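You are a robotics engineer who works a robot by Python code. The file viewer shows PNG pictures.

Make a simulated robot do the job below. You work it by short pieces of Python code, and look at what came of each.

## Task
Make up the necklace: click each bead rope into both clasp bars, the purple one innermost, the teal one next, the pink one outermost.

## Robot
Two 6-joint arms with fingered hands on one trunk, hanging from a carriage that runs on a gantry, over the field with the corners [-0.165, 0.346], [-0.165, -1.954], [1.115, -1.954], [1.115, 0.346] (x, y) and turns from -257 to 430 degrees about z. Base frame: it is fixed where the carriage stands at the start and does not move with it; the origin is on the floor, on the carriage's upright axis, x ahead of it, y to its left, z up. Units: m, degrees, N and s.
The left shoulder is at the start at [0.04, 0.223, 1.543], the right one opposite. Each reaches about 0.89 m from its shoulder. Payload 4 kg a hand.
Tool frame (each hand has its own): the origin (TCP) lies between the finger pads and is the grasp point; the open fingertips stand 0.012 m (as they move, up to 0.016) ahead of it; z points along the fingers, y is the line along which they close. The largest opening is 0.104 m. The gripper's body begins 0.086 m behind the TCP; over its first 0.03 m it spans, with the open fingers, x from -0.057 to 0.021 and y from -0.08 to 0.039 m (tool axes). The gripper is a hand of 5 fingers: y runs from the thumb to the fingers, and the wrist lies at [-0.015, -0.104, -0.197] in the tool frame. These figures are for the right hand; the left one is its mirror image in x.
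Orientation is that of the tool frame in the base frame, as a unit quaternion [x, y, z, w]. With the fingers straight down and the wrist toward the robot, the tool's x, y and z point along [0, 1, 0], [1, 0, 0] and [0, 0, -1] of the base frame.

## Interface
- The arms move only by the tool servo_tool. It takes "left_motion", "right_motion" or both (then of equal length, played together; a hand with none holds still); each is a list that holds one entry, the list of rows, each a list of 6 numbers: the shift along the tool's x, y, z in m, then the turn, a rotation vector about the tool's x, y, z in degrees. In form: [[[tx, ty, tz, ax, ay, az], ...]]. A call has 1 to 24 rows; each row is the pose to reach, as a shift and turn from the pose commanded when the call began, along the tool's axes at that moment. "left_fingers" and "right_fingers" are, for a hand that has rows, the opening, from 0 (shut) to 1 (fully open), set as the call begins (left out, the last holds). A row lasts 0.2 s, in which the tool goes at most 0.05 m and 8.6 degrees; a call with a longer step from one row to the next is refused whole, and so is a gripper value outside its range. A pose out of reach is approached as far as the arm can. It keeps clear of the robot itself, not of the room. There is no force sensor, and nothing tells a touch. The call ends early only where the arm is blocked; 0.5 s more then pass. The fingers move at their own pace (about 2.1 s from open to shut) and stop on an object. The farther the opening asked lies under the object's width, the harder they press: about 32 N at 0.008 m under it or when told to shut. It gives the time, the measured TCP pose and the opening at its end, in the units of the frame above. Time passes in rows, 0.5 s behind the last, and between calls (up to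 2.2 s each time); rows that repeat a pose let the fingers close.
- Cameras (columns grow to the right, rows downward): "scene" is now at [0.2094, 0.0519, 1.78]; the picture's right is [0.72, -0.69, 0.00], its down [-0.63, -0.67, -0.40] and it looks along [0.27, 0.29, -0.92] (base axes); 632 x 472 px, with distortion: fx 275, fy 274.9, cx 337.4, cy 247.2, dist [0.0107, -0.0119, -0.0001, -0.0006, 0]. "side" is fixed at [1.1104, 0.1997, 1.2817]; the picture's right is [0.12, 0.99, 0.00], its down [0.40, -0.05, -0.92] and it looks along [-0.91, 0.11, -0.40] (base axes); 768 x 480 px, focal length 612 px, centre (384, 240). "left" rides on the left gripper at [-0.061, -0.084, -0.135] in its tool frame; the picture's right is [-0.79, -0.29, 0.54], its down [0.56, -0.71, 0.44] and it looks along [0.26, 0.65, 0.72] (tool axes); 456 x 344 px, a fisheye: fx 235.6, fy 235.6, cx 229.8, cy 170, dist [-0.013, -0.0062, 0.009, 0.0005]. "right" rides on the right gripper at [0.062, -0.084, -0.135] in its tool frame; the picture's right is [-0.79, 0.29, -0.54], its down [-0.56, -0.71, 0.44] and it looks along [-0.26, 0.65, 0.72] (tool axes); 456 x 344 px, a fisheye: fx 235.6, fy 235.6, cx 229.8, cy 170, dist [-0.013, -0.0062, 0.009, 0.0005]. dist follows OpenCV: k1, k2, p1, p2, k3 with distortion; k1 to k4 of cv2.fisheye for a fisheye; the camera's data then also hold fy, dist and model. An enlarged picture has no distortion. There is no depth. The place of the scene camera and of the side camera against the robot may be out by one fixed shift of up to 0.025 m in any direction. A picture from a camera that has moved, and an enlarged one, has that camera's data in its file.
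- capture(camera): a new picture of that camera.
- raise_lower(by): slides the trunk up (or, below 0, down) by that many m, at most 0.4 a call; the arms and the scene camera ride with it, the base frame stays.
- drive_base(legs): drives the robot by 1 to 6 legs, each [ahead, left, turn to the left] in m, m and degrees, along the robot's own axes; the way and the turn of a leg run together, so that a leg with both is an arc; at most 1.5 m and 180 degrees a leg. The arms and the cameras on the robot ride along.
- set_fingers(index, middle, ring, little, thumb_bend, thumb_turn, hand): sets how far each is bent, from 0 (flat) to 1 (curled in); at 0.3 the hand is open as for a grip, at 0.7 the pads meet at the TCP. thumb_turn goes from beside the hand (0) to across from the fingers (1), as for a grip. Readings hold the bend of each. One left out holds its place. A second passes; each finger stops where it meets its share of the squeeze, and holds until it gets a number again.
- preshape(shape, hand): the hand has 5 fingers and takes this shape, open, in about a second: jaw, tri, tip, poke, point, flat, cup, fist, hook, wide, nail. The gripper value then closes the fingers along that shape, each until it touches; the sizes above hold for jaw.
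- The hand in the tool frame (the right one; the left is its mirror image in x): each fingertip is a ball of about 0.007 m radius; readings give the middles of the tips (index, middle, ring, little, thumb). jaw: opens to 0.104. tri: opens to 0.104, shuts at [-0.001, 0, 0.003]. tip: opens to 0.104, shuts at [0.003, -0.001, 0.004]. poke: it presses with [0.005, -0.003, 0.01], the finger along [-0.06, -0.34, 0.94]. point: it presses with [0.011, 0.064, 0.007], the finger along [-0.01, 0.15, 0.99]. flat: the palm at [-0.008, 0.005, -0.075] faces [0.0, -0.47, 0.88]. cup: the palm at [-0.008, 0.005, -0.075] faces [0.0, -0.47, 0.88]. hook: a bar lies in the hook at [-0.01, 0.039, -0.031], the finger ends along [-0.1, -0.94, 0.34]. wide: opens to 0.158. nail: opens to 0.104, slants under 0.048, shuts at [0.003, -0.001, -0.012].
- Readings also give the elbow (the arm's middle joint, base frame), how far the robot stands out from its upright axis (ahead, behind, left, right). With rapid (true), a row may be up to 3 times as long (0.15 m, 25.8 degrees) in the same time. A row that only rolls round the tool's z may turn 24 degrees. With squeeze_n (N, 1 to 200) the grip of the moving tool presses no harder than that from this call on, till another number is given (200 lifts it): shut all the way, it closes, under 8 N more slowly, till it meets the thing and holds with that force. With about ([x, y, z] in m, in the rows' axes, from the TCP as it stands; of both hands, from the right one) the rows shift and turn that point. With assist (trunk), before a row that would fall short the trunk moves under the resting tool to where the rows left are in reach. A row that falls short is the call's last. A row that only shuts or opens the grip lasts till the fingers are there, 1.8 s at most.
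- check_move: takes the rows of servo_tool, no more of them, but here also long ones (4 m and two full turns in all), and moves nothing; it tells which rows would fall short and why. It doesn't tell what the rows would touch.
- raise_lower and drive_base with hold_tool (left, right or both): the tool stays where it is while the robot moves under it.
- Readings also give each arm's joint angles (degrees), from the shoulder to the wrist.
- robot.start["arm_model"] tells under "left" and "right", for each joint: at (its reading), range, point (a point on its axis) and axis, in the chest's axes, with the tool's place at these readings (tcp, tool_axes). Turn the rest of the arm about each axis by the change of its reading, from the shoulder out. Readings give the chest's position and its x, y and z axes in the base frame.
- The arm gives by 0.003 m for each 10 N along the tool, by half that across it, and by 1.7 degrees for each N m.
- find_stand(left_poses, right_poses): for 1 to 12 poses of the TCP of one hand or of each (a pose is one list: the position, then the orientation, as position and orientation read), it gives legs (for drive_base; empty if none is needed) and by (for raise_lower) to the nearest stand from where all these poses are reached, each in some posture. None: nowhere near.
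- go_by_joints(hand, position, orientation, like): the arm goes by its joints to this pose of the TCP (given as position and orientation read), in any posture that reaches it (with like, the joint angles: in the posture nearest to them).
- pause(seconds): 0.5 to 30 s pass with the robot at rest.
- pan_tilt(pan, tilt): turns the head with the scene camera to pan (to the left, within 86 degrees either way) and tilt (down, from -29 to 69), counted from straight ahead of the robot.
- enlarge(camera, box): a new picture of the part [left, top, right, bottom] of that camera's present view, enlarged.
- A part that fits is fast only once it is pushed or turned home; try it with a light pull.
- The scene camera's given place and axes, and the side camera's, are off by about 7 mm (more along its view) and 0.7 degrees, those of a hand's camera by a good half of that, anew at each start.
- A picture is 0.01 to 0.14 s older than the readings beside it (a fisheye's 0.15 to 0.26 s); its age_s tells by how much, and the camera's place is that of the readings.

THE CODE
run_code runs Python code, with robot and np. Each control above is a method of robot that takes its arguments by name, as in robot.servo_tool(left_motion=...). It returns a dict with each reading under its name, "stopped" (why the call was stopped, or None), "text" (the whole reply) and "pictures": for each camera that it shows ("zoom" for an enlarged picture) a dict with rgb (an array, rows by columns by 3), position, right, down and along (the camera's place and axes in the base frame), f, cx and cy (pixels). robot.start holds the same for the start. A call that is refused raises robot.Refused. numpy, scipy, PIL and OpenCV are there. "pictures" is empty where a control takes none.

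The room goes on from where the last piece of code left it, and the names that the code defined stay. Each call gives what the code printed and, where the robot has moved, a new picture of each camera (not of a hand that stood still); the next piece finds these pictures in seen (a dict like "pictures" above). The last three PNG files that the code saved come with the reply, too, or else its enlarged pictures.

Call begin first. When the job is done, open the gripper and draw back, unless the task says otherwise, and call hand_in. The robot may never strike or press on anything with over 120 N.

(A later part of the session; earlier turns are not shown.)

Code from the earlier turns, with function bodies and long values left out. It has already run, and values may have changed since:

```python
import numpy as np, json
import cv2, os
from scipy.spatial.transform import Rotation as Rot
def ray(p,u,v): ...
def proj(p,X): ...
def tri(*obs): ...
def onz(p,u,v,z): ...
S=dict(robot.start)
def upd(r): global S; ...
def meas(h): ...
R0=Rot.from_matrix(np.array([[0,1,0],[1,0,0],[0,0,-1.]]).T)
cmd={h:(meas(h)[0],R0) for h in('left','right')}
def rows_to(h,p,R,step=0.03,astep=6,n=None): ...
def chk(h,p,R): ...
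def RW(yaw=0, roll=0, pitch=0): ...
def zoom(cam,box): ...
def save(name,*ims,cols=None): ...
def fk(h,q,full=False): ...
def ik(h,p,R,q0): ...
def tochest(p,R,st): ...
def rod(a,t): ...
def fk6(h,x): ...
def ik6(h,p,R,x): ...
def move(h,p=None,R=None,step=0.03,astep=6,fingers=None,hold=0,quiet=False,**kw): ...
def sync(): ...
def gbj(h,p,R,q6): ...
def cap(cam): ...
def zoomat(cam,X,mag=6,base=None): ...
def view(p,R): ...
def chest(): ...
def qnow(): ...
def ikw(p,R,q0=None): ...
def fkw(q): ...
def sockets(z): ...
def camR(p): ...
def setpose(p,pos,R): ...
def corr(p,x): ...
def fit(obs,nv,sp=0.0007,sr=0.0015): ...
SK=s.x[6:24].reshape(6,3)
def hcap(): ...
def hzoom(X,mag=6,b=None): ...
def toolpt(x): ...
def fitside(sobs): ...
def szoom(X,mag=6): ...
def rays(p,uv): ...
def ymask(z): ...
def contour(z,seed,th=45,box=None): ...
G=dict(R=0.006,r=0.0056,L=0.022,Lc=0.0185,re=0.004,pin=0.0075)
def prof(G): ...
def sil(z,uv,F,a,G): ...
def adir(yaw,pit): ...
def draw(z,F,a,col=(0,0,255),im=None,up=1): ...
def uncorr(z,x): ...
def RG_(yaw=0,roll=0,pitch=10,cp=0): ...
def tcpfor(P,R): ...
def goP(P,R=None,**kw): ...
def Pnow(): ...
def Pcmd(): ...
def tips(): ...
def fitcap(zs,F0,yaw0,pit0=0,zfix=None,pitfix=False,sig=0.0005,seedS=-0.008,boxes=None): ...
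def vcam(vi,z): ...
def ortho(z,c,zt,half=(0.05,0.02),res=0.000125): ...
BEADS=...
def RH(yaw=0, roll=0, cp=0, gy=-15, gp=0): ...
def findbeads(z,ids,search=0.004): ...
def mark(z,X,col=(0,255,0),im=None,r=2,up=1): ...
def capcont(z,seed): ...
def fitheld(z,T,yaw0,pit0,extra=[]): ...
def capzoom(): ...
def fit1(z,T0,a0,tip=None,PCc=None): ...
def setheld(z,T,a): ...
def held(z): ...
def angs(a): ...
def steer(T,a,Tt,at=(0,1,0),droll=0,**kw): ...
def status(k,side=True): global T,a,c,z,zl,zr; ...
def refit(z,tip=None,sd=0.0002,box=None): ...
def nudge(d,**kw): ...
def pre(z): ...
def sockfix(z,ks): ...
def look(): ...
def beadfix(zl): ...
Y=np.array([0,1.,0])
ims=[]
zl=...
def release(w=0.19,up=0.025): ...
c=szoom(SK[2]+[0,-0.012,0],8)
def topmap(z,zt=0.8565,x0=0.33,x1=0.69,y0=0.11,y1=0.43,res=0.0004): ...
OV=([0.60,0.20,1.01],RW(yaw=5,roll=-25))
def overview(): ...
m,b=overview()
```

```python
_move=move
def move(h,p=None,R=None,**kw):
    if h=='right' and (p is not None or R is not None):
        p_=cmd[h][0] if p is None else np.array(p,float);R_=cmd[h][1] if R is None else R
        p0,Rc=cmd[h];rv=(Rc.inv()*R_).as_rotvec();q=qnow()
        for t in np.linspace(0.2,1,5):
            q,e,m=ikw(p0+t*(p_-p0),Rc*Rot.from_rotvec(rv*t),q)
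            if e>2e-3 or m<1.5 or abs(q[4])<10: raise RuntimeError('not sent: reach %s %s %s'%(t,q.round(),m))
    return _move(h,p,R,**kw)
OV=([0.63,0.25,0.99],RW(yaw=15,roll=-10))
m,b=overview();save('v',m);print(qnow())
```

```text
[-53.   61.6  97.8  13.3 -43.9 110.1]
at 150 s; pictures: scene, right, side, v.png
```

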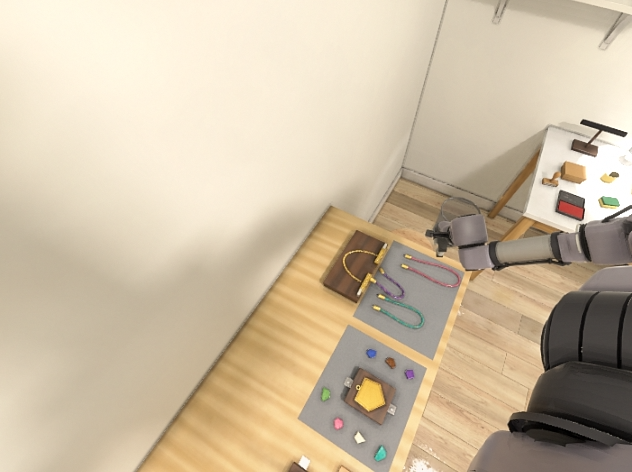

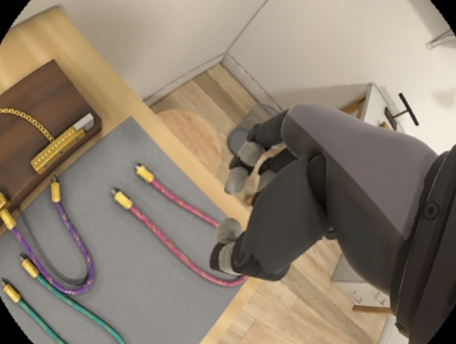

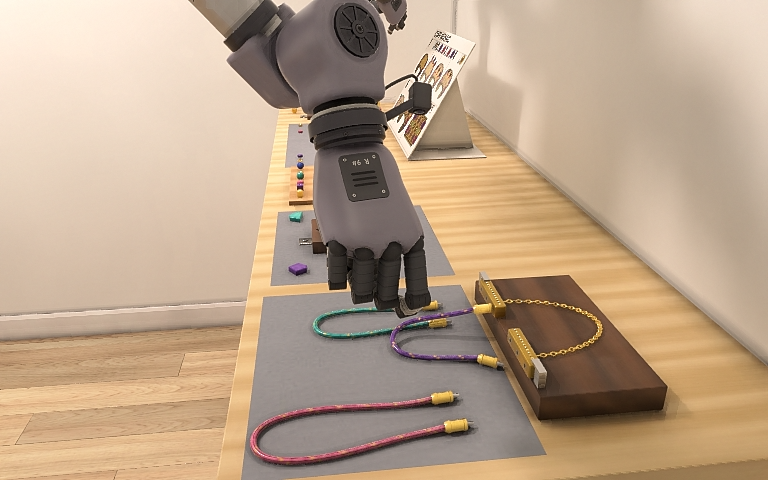

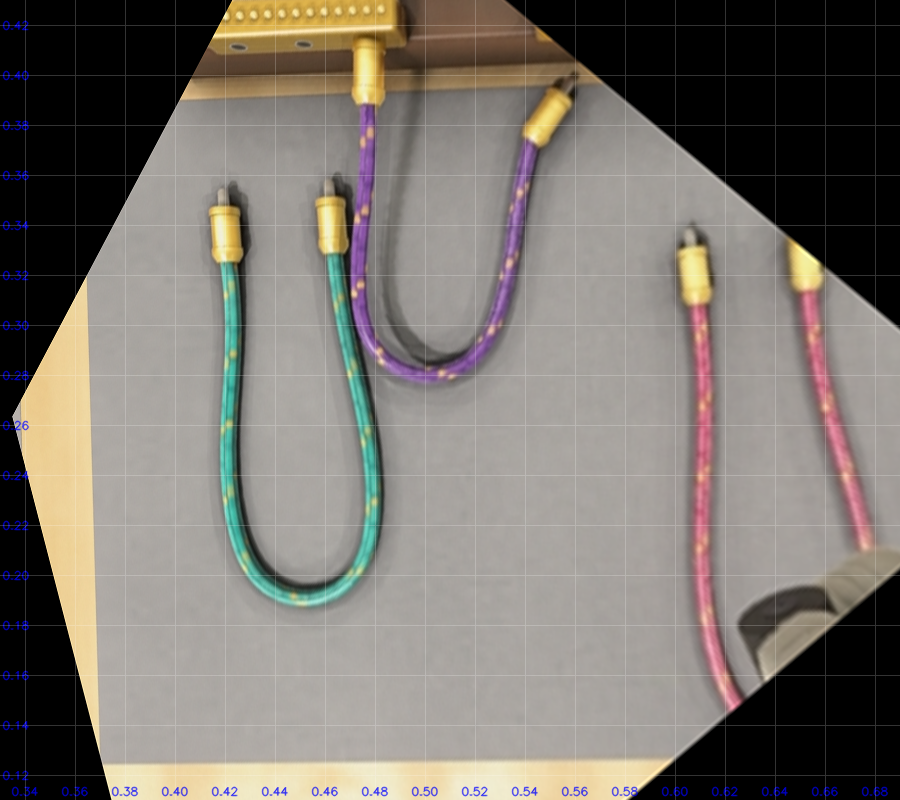

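```python
ZG=0.8455   # TCP height at which the nails stand on the mat
def pickpose(xy,yaw):
    R=RW(yaw=yaw);p=tcpfor([xy[0],xy[1],0],R);p[2]=ZG;return p,R
p,R=pickpose([0.5385,0.356],-18)
move('right',p+[0,0,0.08],R,fingers=0.17,step=0.025)
move('right',p+[0,0,0.018],R,step=0.012,hold=1)
z=capzoom();zz=hzoom(p+[0,0.02,0.01],3)
save('v',mark(z,[[0.5385,0.356,0.856]]),mark(zz,[[0.5385,0.356,0.856]]),topmap(zz,x0=0.47,x1=0.63,y0=0.29,y1=0.43))
```

```text
right at [0.5418 0.3528 0.9256] err mm [2.6 1.2 0.1] rot err [-0.13  0.19  0.18] w 0.0177
right at [0.541  0.3504 0.8656] err mm [ 1.8 -1.2  2.1] rot err [-0.16  0.03  0.18] w 0.0177
at 154 s; pictures: scene, right, side, v.png
```

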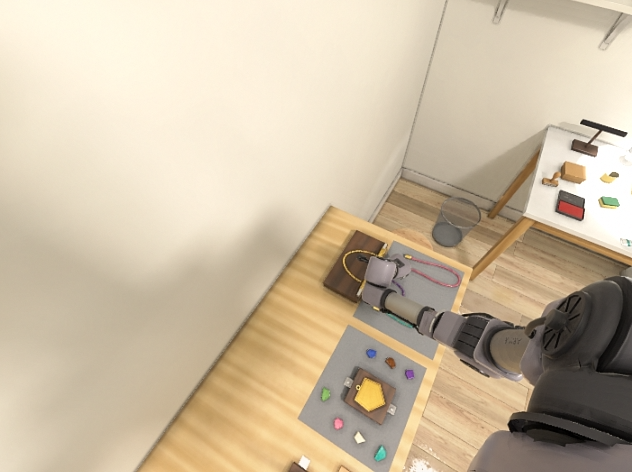

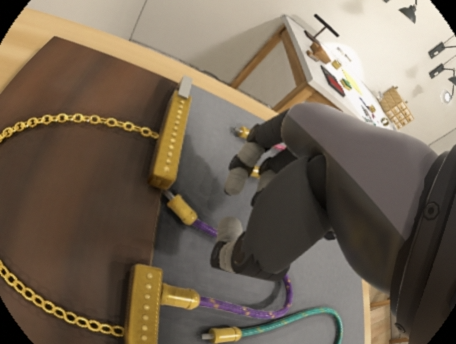

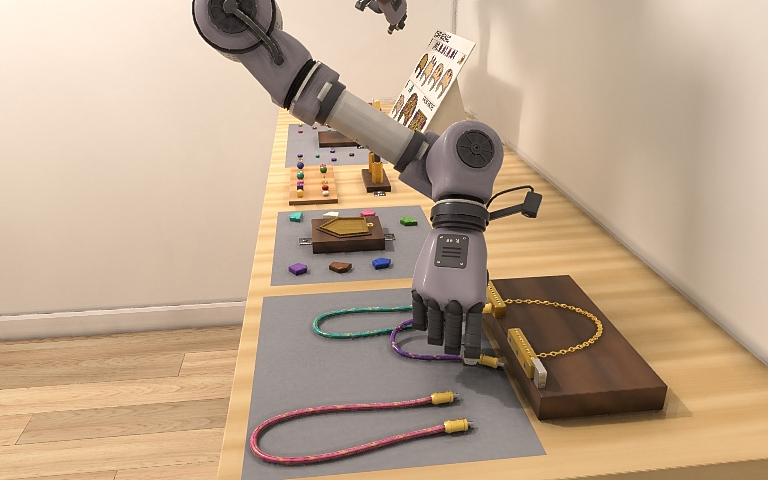

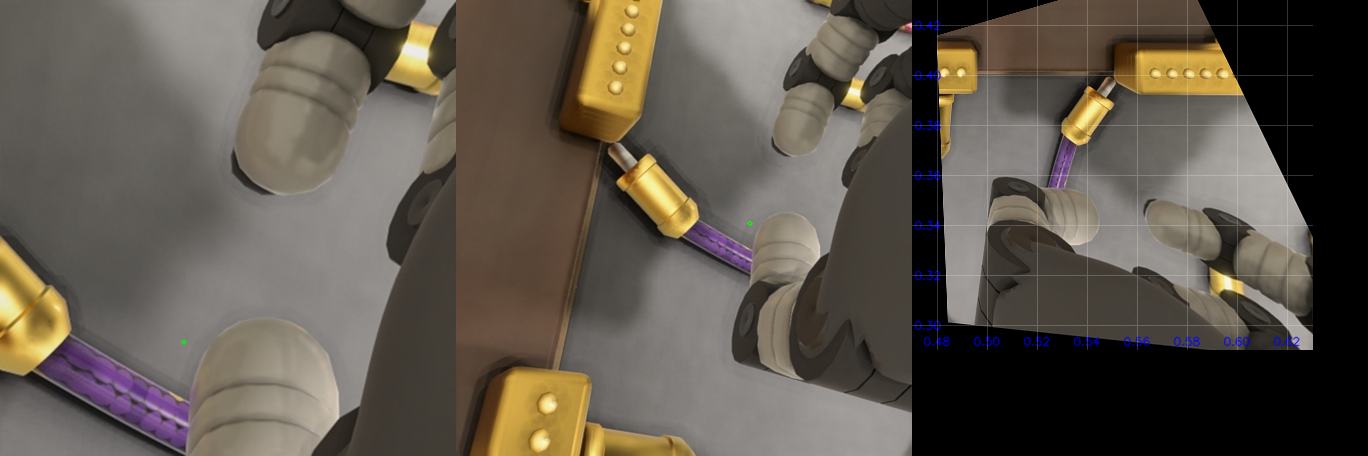

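```python
def rest(t=0.6): return upd(robot.pause(seconds=t))
rest(1.0);print(meas('right')[0]-cmd['right'][0])
zz=hzoom(p+[0,0.02,0.01],3)
z,zl,zr,ob=look()
save('v',mark(zz,np.r_[BEADS,[[0.5385,0.356,0.856]]]),topmap(zz,x0=0.47,x1=0.63,y0=0.29,y1=0.43,res=0.0003))
```

```text
[ 0.0019 -0.001   0.0022]
beads 22 shift [ 0.2  -0.21 -0.35] [-0.    0.12 -0.19] rms mm 0.29
at 155 s; pictures: scene, side, v.png
```

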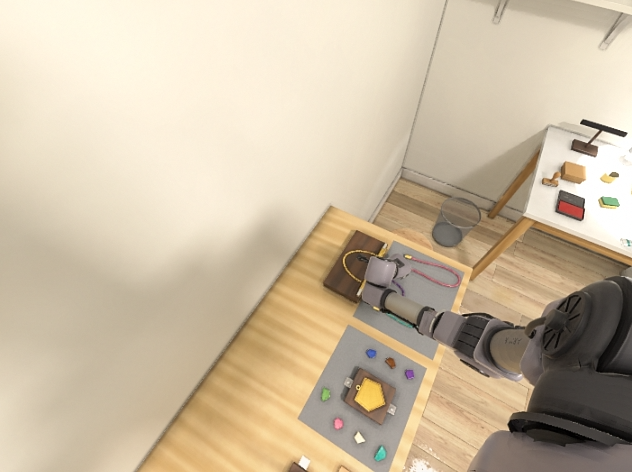

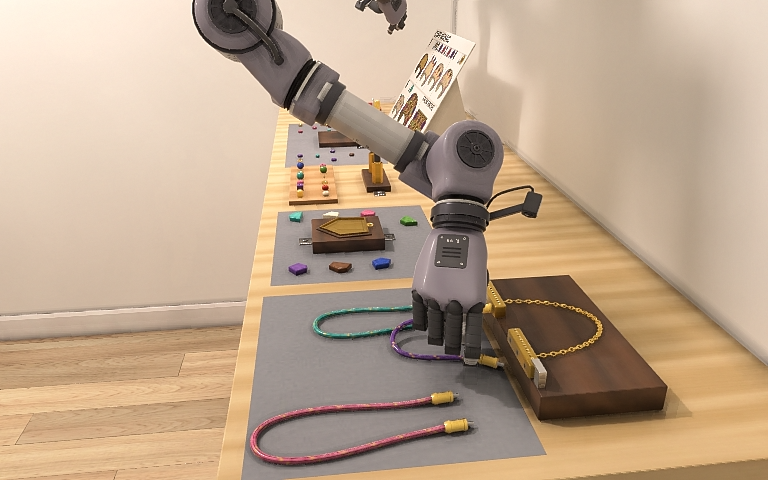

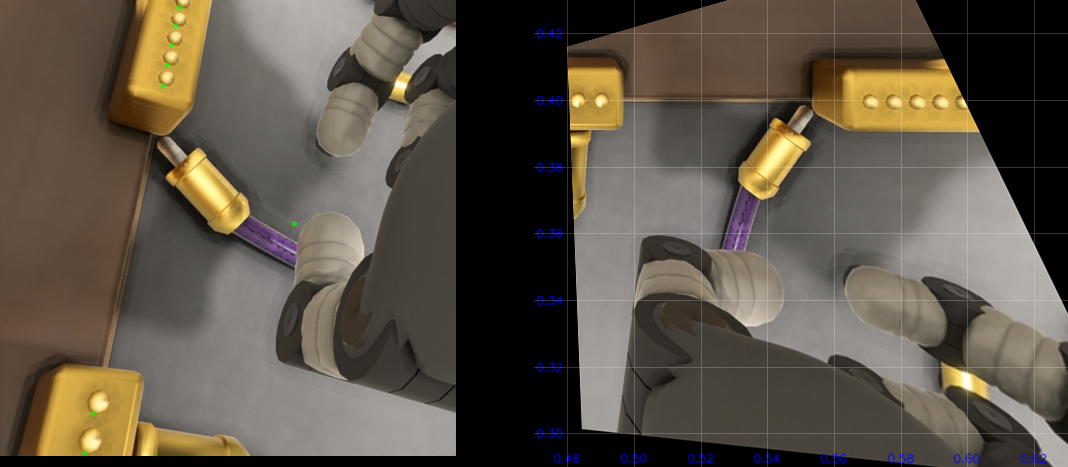

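```python
cmd['right']=(cmd['right'][0]+[0.002,-0.0003,0.0012],Rot.from_rotvec([-0.14,0.1,0.18],degrees=True)*cmd['right'][1])
_look=look
def look():
    rest();return _look()
p,R=pickpose([0.529,0.356],-20)
move('right',p+[0,0,0.016],R,step=0.008)
move('right',p,R,step=0.005,hold=1);rest()
z0=capzoom()
move('right',fingers=0,hold=4,squeeze_n=4)
z1=capzoom()
move('right',p+[0,0,0.005],step=0.005)
move('right',p+[0.010,-0.04,0.003],RW(yaw=-5),step=0.008,astep=4,hold=1);rest()
z2=hzoom(cmd['right'][0]+[0,0.02,0.01],3)
save('v',z0,z1,z2)
```

```text
right at [0.5293 0.3525 0.8618] err mm [-0.2  0.9  0.3] rot err [-0.03 -0.16 -0.11] w 0.0177
right at [0.5293 0.3517 0.8446] err mm [-0.2  0.1 -0.9] rot err [0.09 0.07 0.05] w 0.0177
right at [0.5286 0.3528 0.8454] err mm [-0.9  1.2 -0.1] rot err [ 0.07 -0.09  0.05] w 0.0
right at [0.5273 0.3525 0.8494] err mm [-2.2  0.9 -1.1] rot err [ 0.07 -0.09  0.05] w 0.0
right at [0.5382 0.3125 0.8486] err mm [-1.3  0.9  0.1] rot err [ 0.32 -0.18  0.22] w 0.0
at 162 s; pictures: scene, right, side, v.png
```

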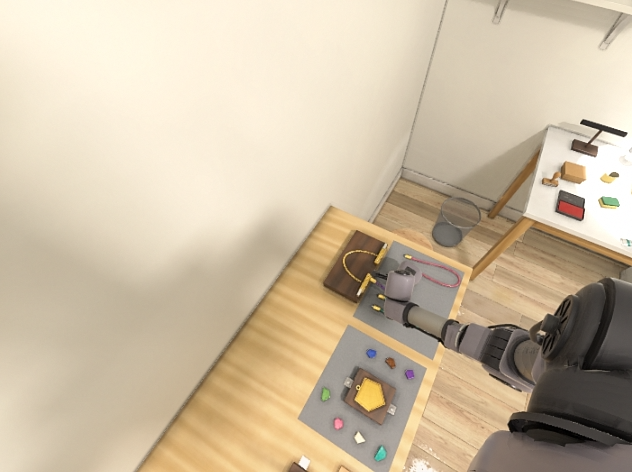

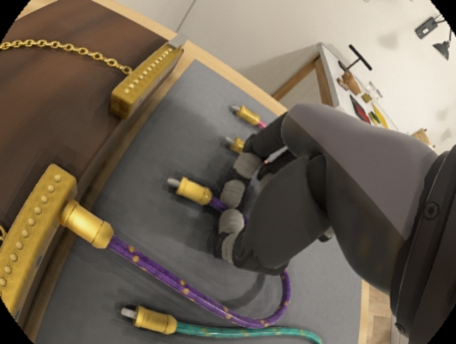

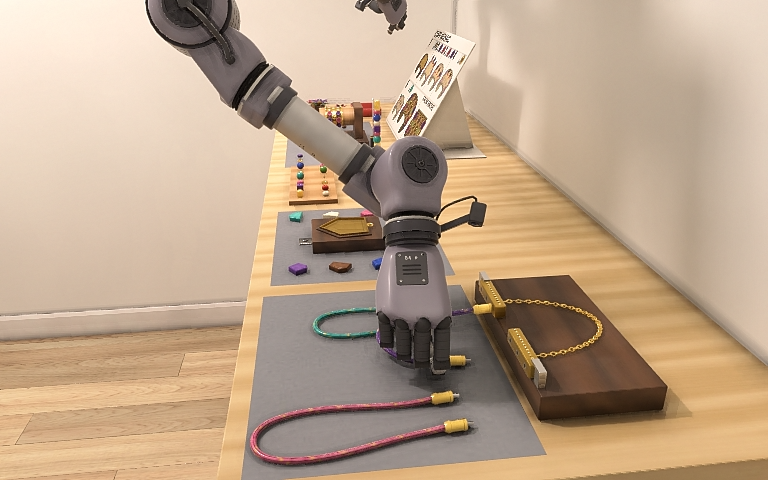

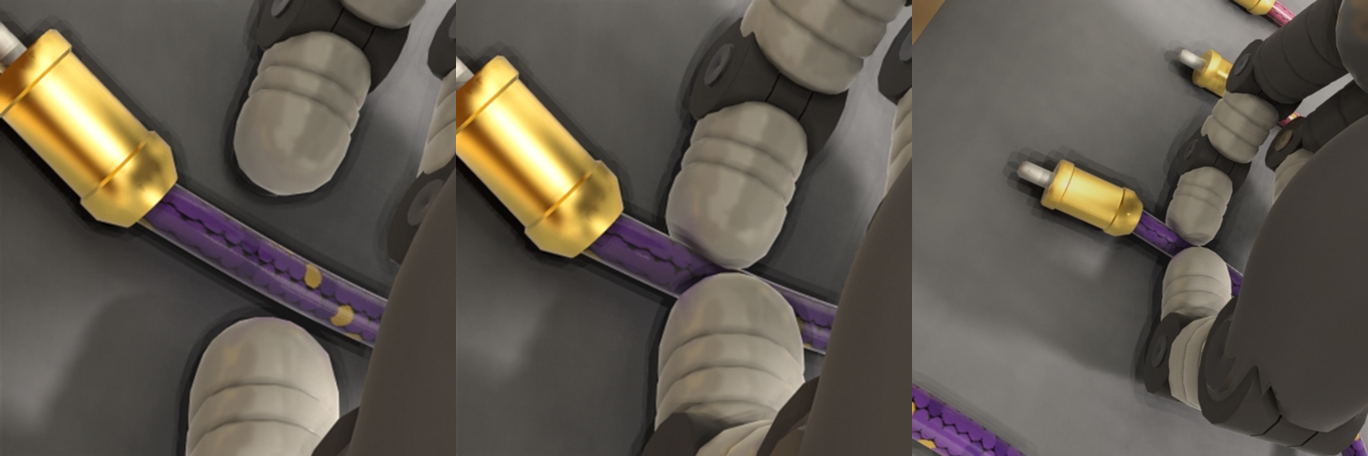

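```python
nudge([0,0,-2.5])
move('right',fingers=0.17,hold=3)
move('right',cmd['right'][0]+[0,0,0.03],step=0.008);rest()
def findcap(F0,yaw0,zf=0.857):
    z=pre(hzoom(np.array(F0)+[0,-0.008,0],5))
    F,yw,pt,q=fitcap([z],np.array(F0,float),yaw0,zfix=zf,pitfix=True)
    print('cap',F,round(yw,1),'inl',round(q,2));return F,yw,z
F,yw,z=findcap([0.537,0.352,0.857],0)
c=szoom(F,6)
save('v',draw(z,F,adir(np.radians(yw),0)),draw(c,F,adir(np.radians(yw),0)))
```

```text
right at [0.5383 0.3128 0.8464] err mm [-1.2  1.2  0.4] rot err [ 0.32 -0.18  0.06] w 0.0
right at [0.5383 0.3124 0.8463] err mm [-1.2  0.8  0.3] rot err [ 0.32 -0.18  0.06] w 0.018
right at [0.5383 0.3131 0.8763] err mm [-1.2  1.5  0.3] rot err [ 0.32 -0.18  0.06] w 0.018
cap [0.5348 0.3482 0.857 ] -22.9 inl 0.53
at 167 s; pictures: scene, right, side, v.png
```

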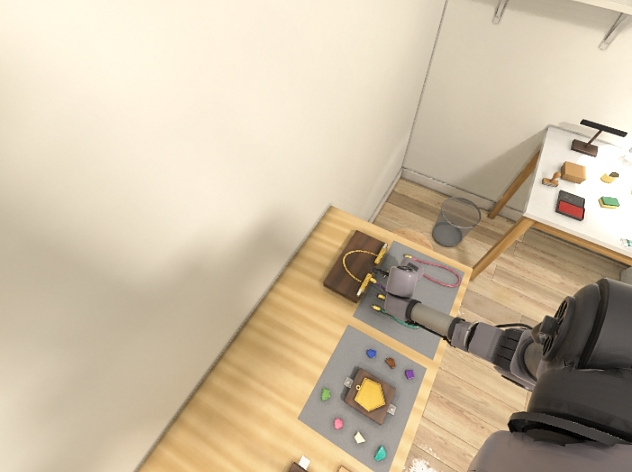

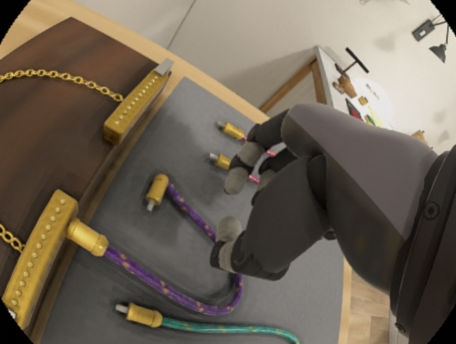

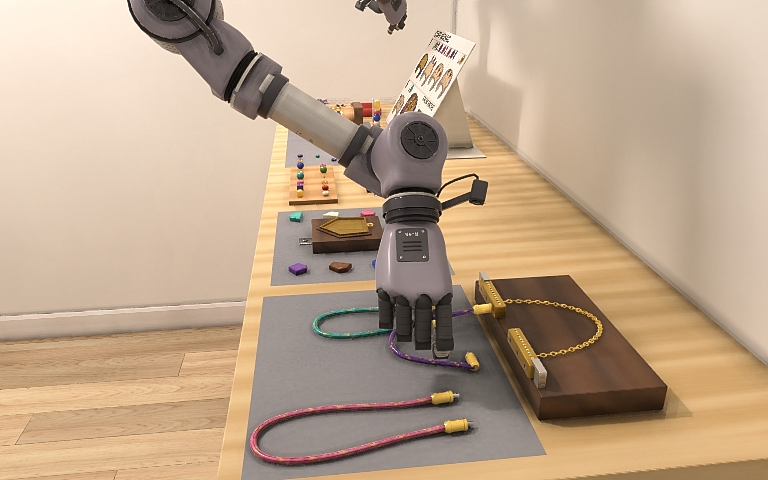

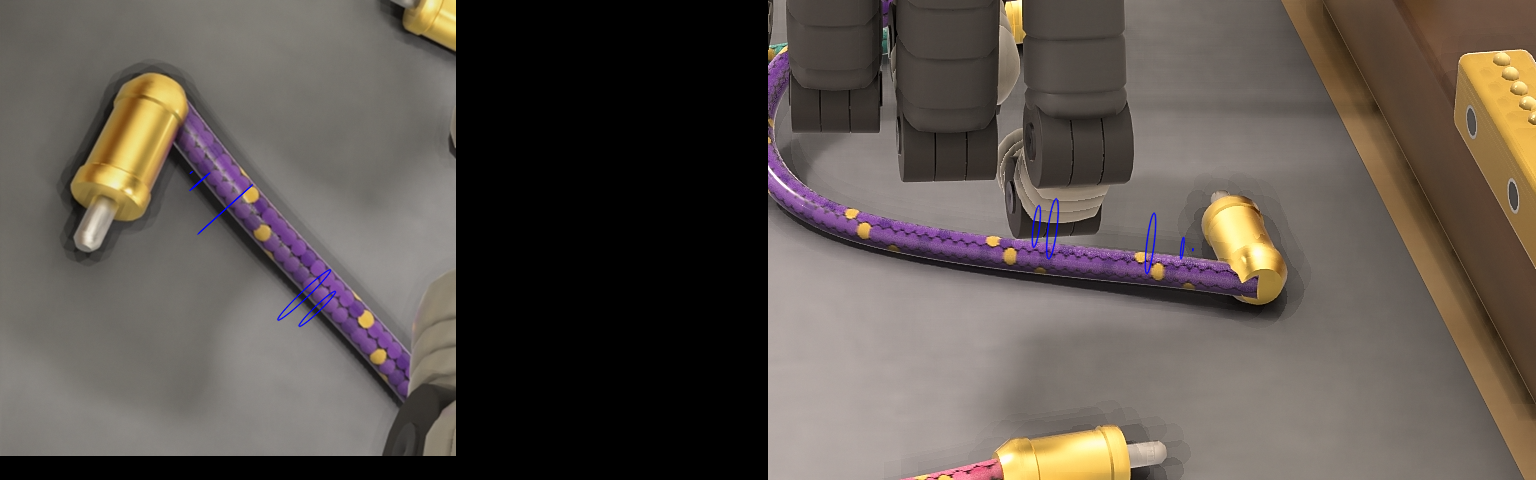

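```python
F,yw,z=findcap([0.523,0.365,0.857],85)
a=adir(np.radians(yw),0);piv=F-G['L']*a;print('pivot',piv,'tip',F+0.008*a)
c=szoom(F,6)
zz=pre(hzoom([0.52,0.36,0.857],2.5))
save('v',draw(z,F,a),topmap(zz,x0=0.45,x1=0.61,y0=0.28,y1=0.43,res=0.0003),draw(c,F,a),cols=2)
```

```text
cap [0.5275 0.3653 0.857 ] 90.6 inl 0.83
pivot [0.5493 0.3655 0.857 ] tip [0.5195 0.3652 0.857 ]
at 167 s; pictures: v.png
```

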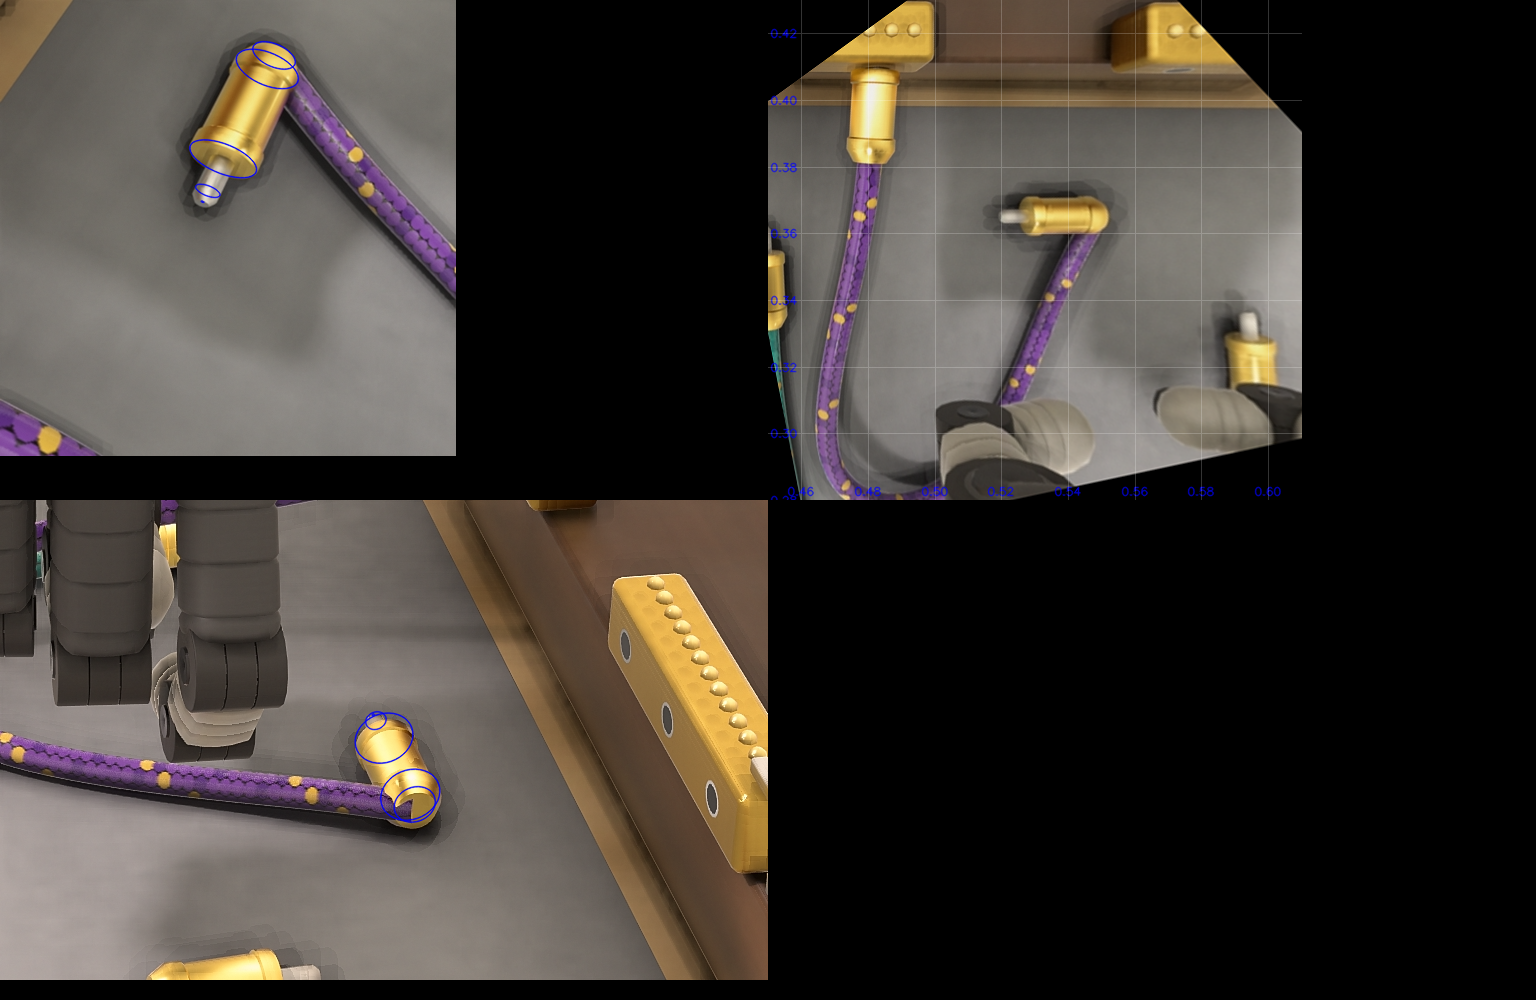

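```python
upd(robot.preshape(shape='tip',hand='right'))
move('right',cmd['right'][0]+[0,0,0.02],fingers=0.0,hold=4,squeeze_n=3)
print(S['right_fingertips'])
IB=np.array([0.006,0.005,0.0043])
Rp=RW(yaw=-10,roll=3)
def ball(xy,zb): return np.array([xy[0],xy[1],zb])-Rp.apply(IB)
pv=np.array([0.548,0.3655])
def arc(th,rad):
    t=np.radians(th);return pv+rad*np.array([-np.sin(t),np.cos(t)])+0.0128*np.array([-np.cos(t),-np.sin(t)])
move('right',ball([0.525,0.348],0.885),Rp,step=0.012)
move('right',ball([0.525,0.348],0.8605),step=0.005,hold=1);rest()
z0=hzoom([0.535,0.365,0.857],3.5)
for th,rad in[(90,0.021),(70,0.020),(50,0.019)]:
    move('right',ball(arc(th,rad),0.8605),step=0.003,quiet=True)
rest();z1=hzoom([0.535,0.365,0.857],3.5)
save('v',z0,z1)
```

```text
right at [0.5376 0.3125 0.8966] err mm [-1.9  0.9  0.6] rot err [ 0.32 -0.18  0.06] w 0.0668
[[0.0095, 0.0372, 0.0042], [-0.0105, -0.0021, -0.0469], [-0.026, -0.0065, -0.0549], [-0.0416, -0.01, -0.0619], [0.0, -0.0424, 0.0032]]
right at [0.5187 0.3421 0.889 ] err mm [-0.1 -0.9 -0. ] rot err [ 0.34 -0.04  0.1 ] w 0.0034
right at [0.5196 0.3435 0.8638] err mm [ 0.8  0.5 -0.7] rot err [ 0.34 -0.04  0.1 ] w 0.0
at 177 s; pictures: scene, right, side, v.png
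```

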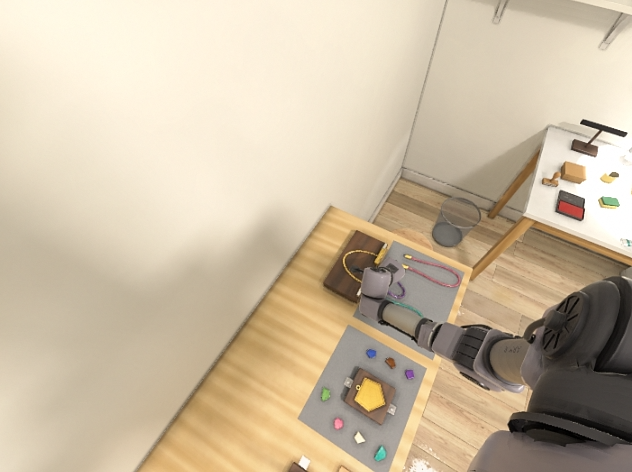

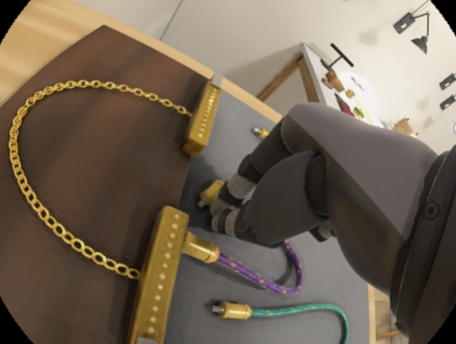

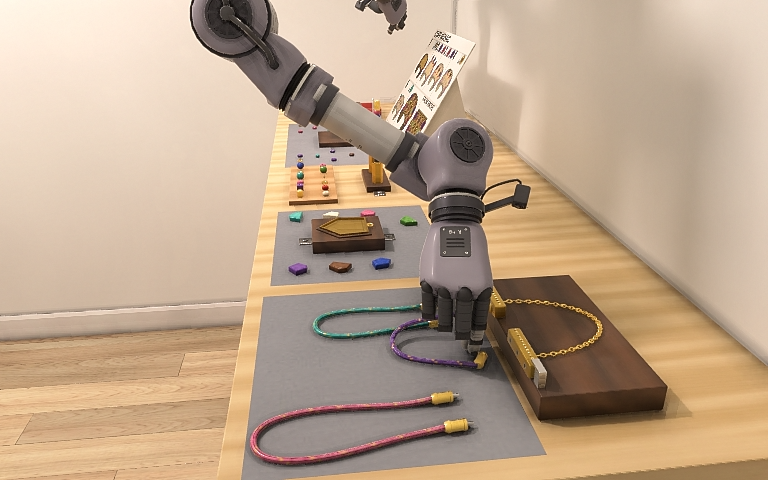

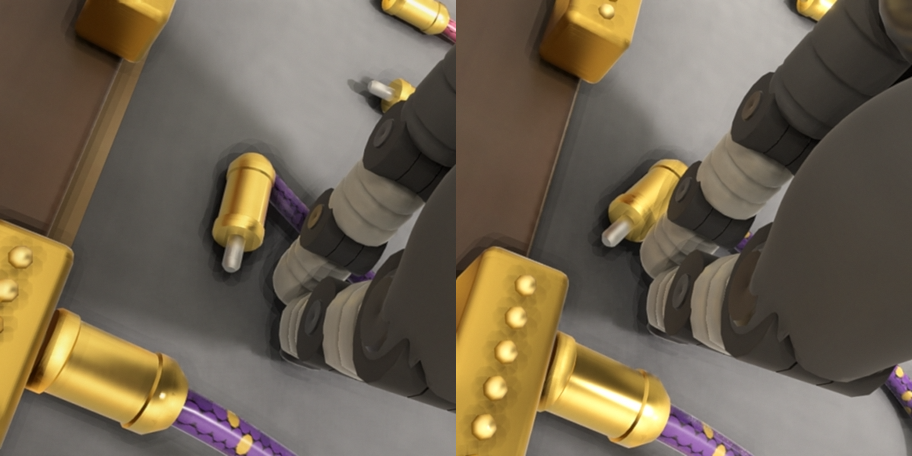

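```python
for th,rad in[(30,0.019),(15,0.018),(3,0.018)]:
    move('right',ball(arc(th,rad),0.8605),step=0.003,quiet=True)
rest();z1=hzoom([0.545,0.375,0.857],3.5)
move('right',cmd['right'][0]+[-0.004,-0.003,0.002],step=0.003,quiet=True)
move('right',cmd['right'][0]+[-0.004,-0.015,0.03],step=0.008,quiet=True)
move('right',[0.55,0.32,0.94],RW(yaw=0),step=0.015)
upd(robot.preshape(shape='nail',hand='right'));move('right',fingers=0.17,hold=2,squeeze_n=5);rest()
F,yw,z=findcap([0.546,0.388,0.857],5)
zz=pre(hzoom([0.52,0.36,0.857],2.5))
save('v',z1,draw(z,F,adir(np.radians(yw),0)),topmap(zz,x0=0.45,x1=0.61,y0=0.28,y1=0.43,res=0.0003))
```

```text
right at [0.5498 0.3203 0.9419] err mm [-0.2  0.3  1.9] rot err [ 0.16 -0.    0.  ] w 0.0
right at [0.5495 0.3205 0.9415] err mm [-0.5  0.5  1.5] rot err [ 0.16 -0.   -0.16] w 0.0183
cap [0.5397 0.3922 0.857 ] 8.3 inl 0.94
at 188 s; pictures: scene, right, side, v.png
```

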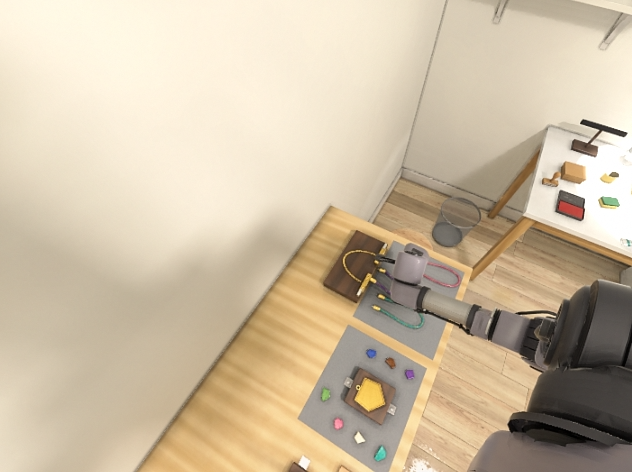

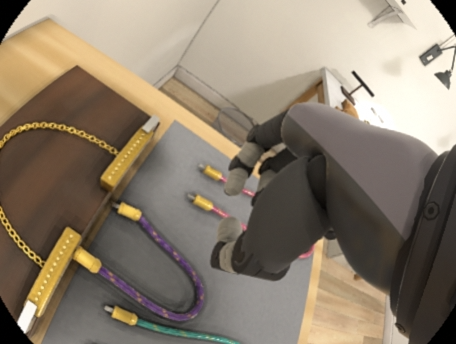

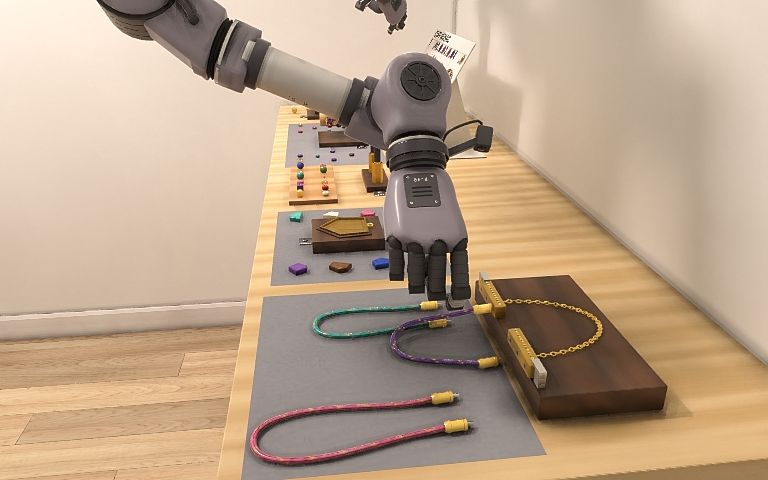

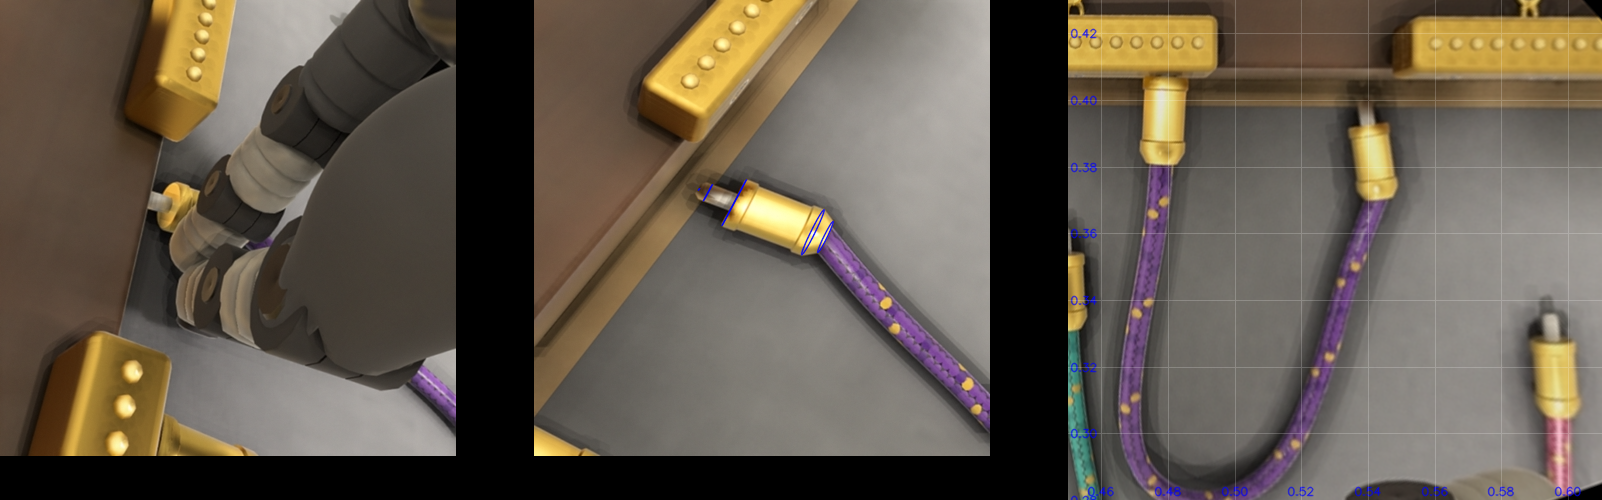

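```python
PCAM=np.array([-0.0143,0.0192,0.1514])-0.0187*np.array([-0.7993,-0.3851,-0.4613])
def pinchw(z): return z['position']+camR(z).apply(PCAM)
def hover(F,yw,s=0.0138,gy=-14,h=0.016,w=0.17):
    a=adir(np.radians(yw),0);P=F-s*a
    p,R=pickpose(P,yw+gy)
    move('right',p+[0,0,0.06],R,fingers=w,step=0.02,quiet=True)
    move('right',p+[0,0,h],R,step=0.01,quiet=True);rest()
    F,yw,z=findcap(F,yw);a=adir(np.radians(yw),0);P=F-s*a
    d=P-pinchw(z);print('xy correction',(d*1e3).round(1),'hand yaw vs cap',round((cmd['right'][1]*R0.inv()).as_euler('ZXY',degrees=True)[0]-yw,1))
    return F,yw,z,d
def descend(F,yw,d,s=0.0138):
    p=cmd['right'][0]+[d[0],d[1],0]
    move('right',p,quiet=True)
    p[2]=ZG;move('right',p,step=0.005);rest()
    z=pre(capzoom());F,yw,pt,q=fitcap([z],F,yw,zfix=0.857,pitfix=True);a=adir(np.radians(yw),0)
    d=F-s*a-pinchw(z);print('at the mat: cap yaw',round(yw,1),'off',(d*1e3).round(1),round(q,2))
    return F,yw,z,d
F,yw,z0,d=hover(F,yw)
i0=draw(z0,F,adir(np.radians(yw),0))
if np.abs(d[:2]).max()<0.005:
    F,yw,z1,d=descend(F,yw,d)
    save('v',i0,mark(z1,pinchw(z1),im=draw(z1,F,adir(np.radians(yw),0))))
else: save('v',i0)
```

```text
cap [0.5404 0.3923 0.857 ] 8.5 inl 0.74
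xy correction [  1.4  -1.3 -16.1] hand yaw vs cap -14.1
right at [0.5431 0.374  0.8459] err mm [-1.7  0.9  0.4] rot err [ 0.25  0.07 -0.09] w 0.0183
at the mat: cap yaw 8.1 off [ 0.7 -0.4  0.3] 0.72
at 193 s; pictures: scene, right, side, v.png
```

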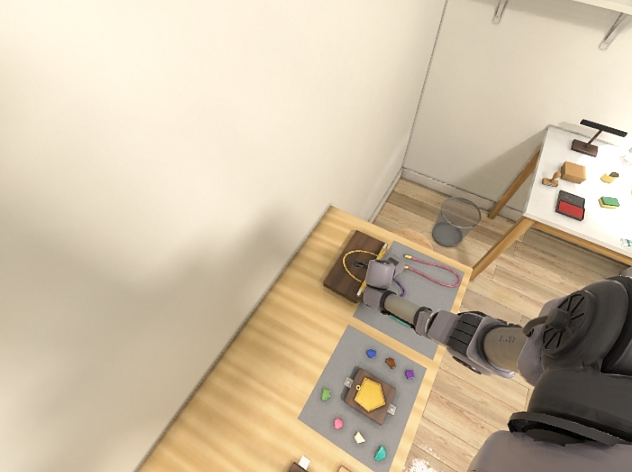

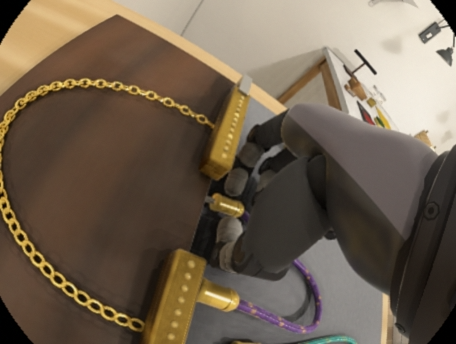

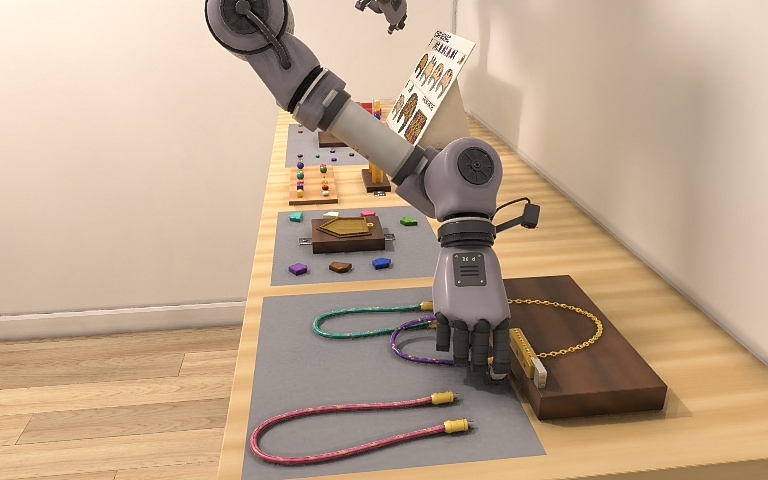

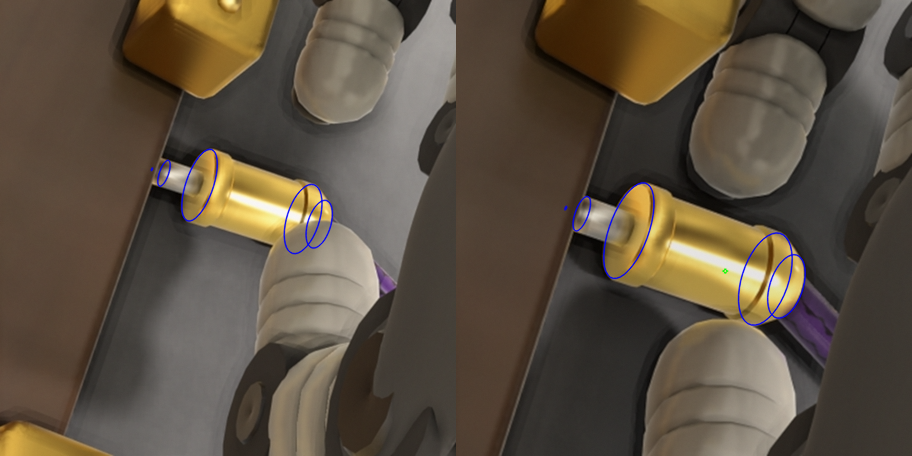

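```python
def grab():
    move('right',fingers=0,hold=5,squeeze_n=5);print(S['right_fingertips'][0],S['right_fingertips'][4])
    move('right',cmd['right'][0]+[0,0,0.008],step=0.004)
grab()
goP([0.546,0.358,0.872],step=0.006,squeeze_n=8)
goP([0.548,0.355,0.889],RH(-16,-5),step=0.006,astep=4)
move('right',squeeze_n=12,fingers=0,hold=2)
def measure():
    global z,zl,zr,c
    z,zl,zr,ob=look();c=szoom(pinchw(z)+[0,0.008,0],8)
    save('v',cv2.resize(z['rgb'],None,fx=2,fy=2,interpolation=cv2.INTER_CUBIC),c)
measure()
```

```text
right at [0.5433 0.374  0.8461] err mm [-1.5  0.9  0.6] rot err [ 0.24 -0.09 -0.09] w 0.0074
[0.0066, 0.0081, -0.0118] [0.0005, -0.0122, -0.0145]
right at [0.5444 0.3732 0.8538] err mm [-0.4  0.1  0.3] rot err [ 0.24 -0.09 -0.09] w 0.007
right at [0.5462 0.3544 0.8601] err mm [-1.4  0.6 -0.4] rot err [ 0.24 -0.09 -0.09] w 0.0035
right at [0.5457 0.3503 0.8782] err mm [-1.  -0.5  0.7] rot err [ 0.01 -0.06 -0.28] w 0.0035
right at [0.5462 0.3502 0.8783] err mm [-0.5 -0.6  0.8] rot err [ 0.01 -0.06 -0.28] w 0.0042
beads 19 shift [-0.17 -0.97 -0.73] [-0.01  0.03 -0.13] rms mm 0.25
at 201 s; pictures: scene, right, side, v.png
```

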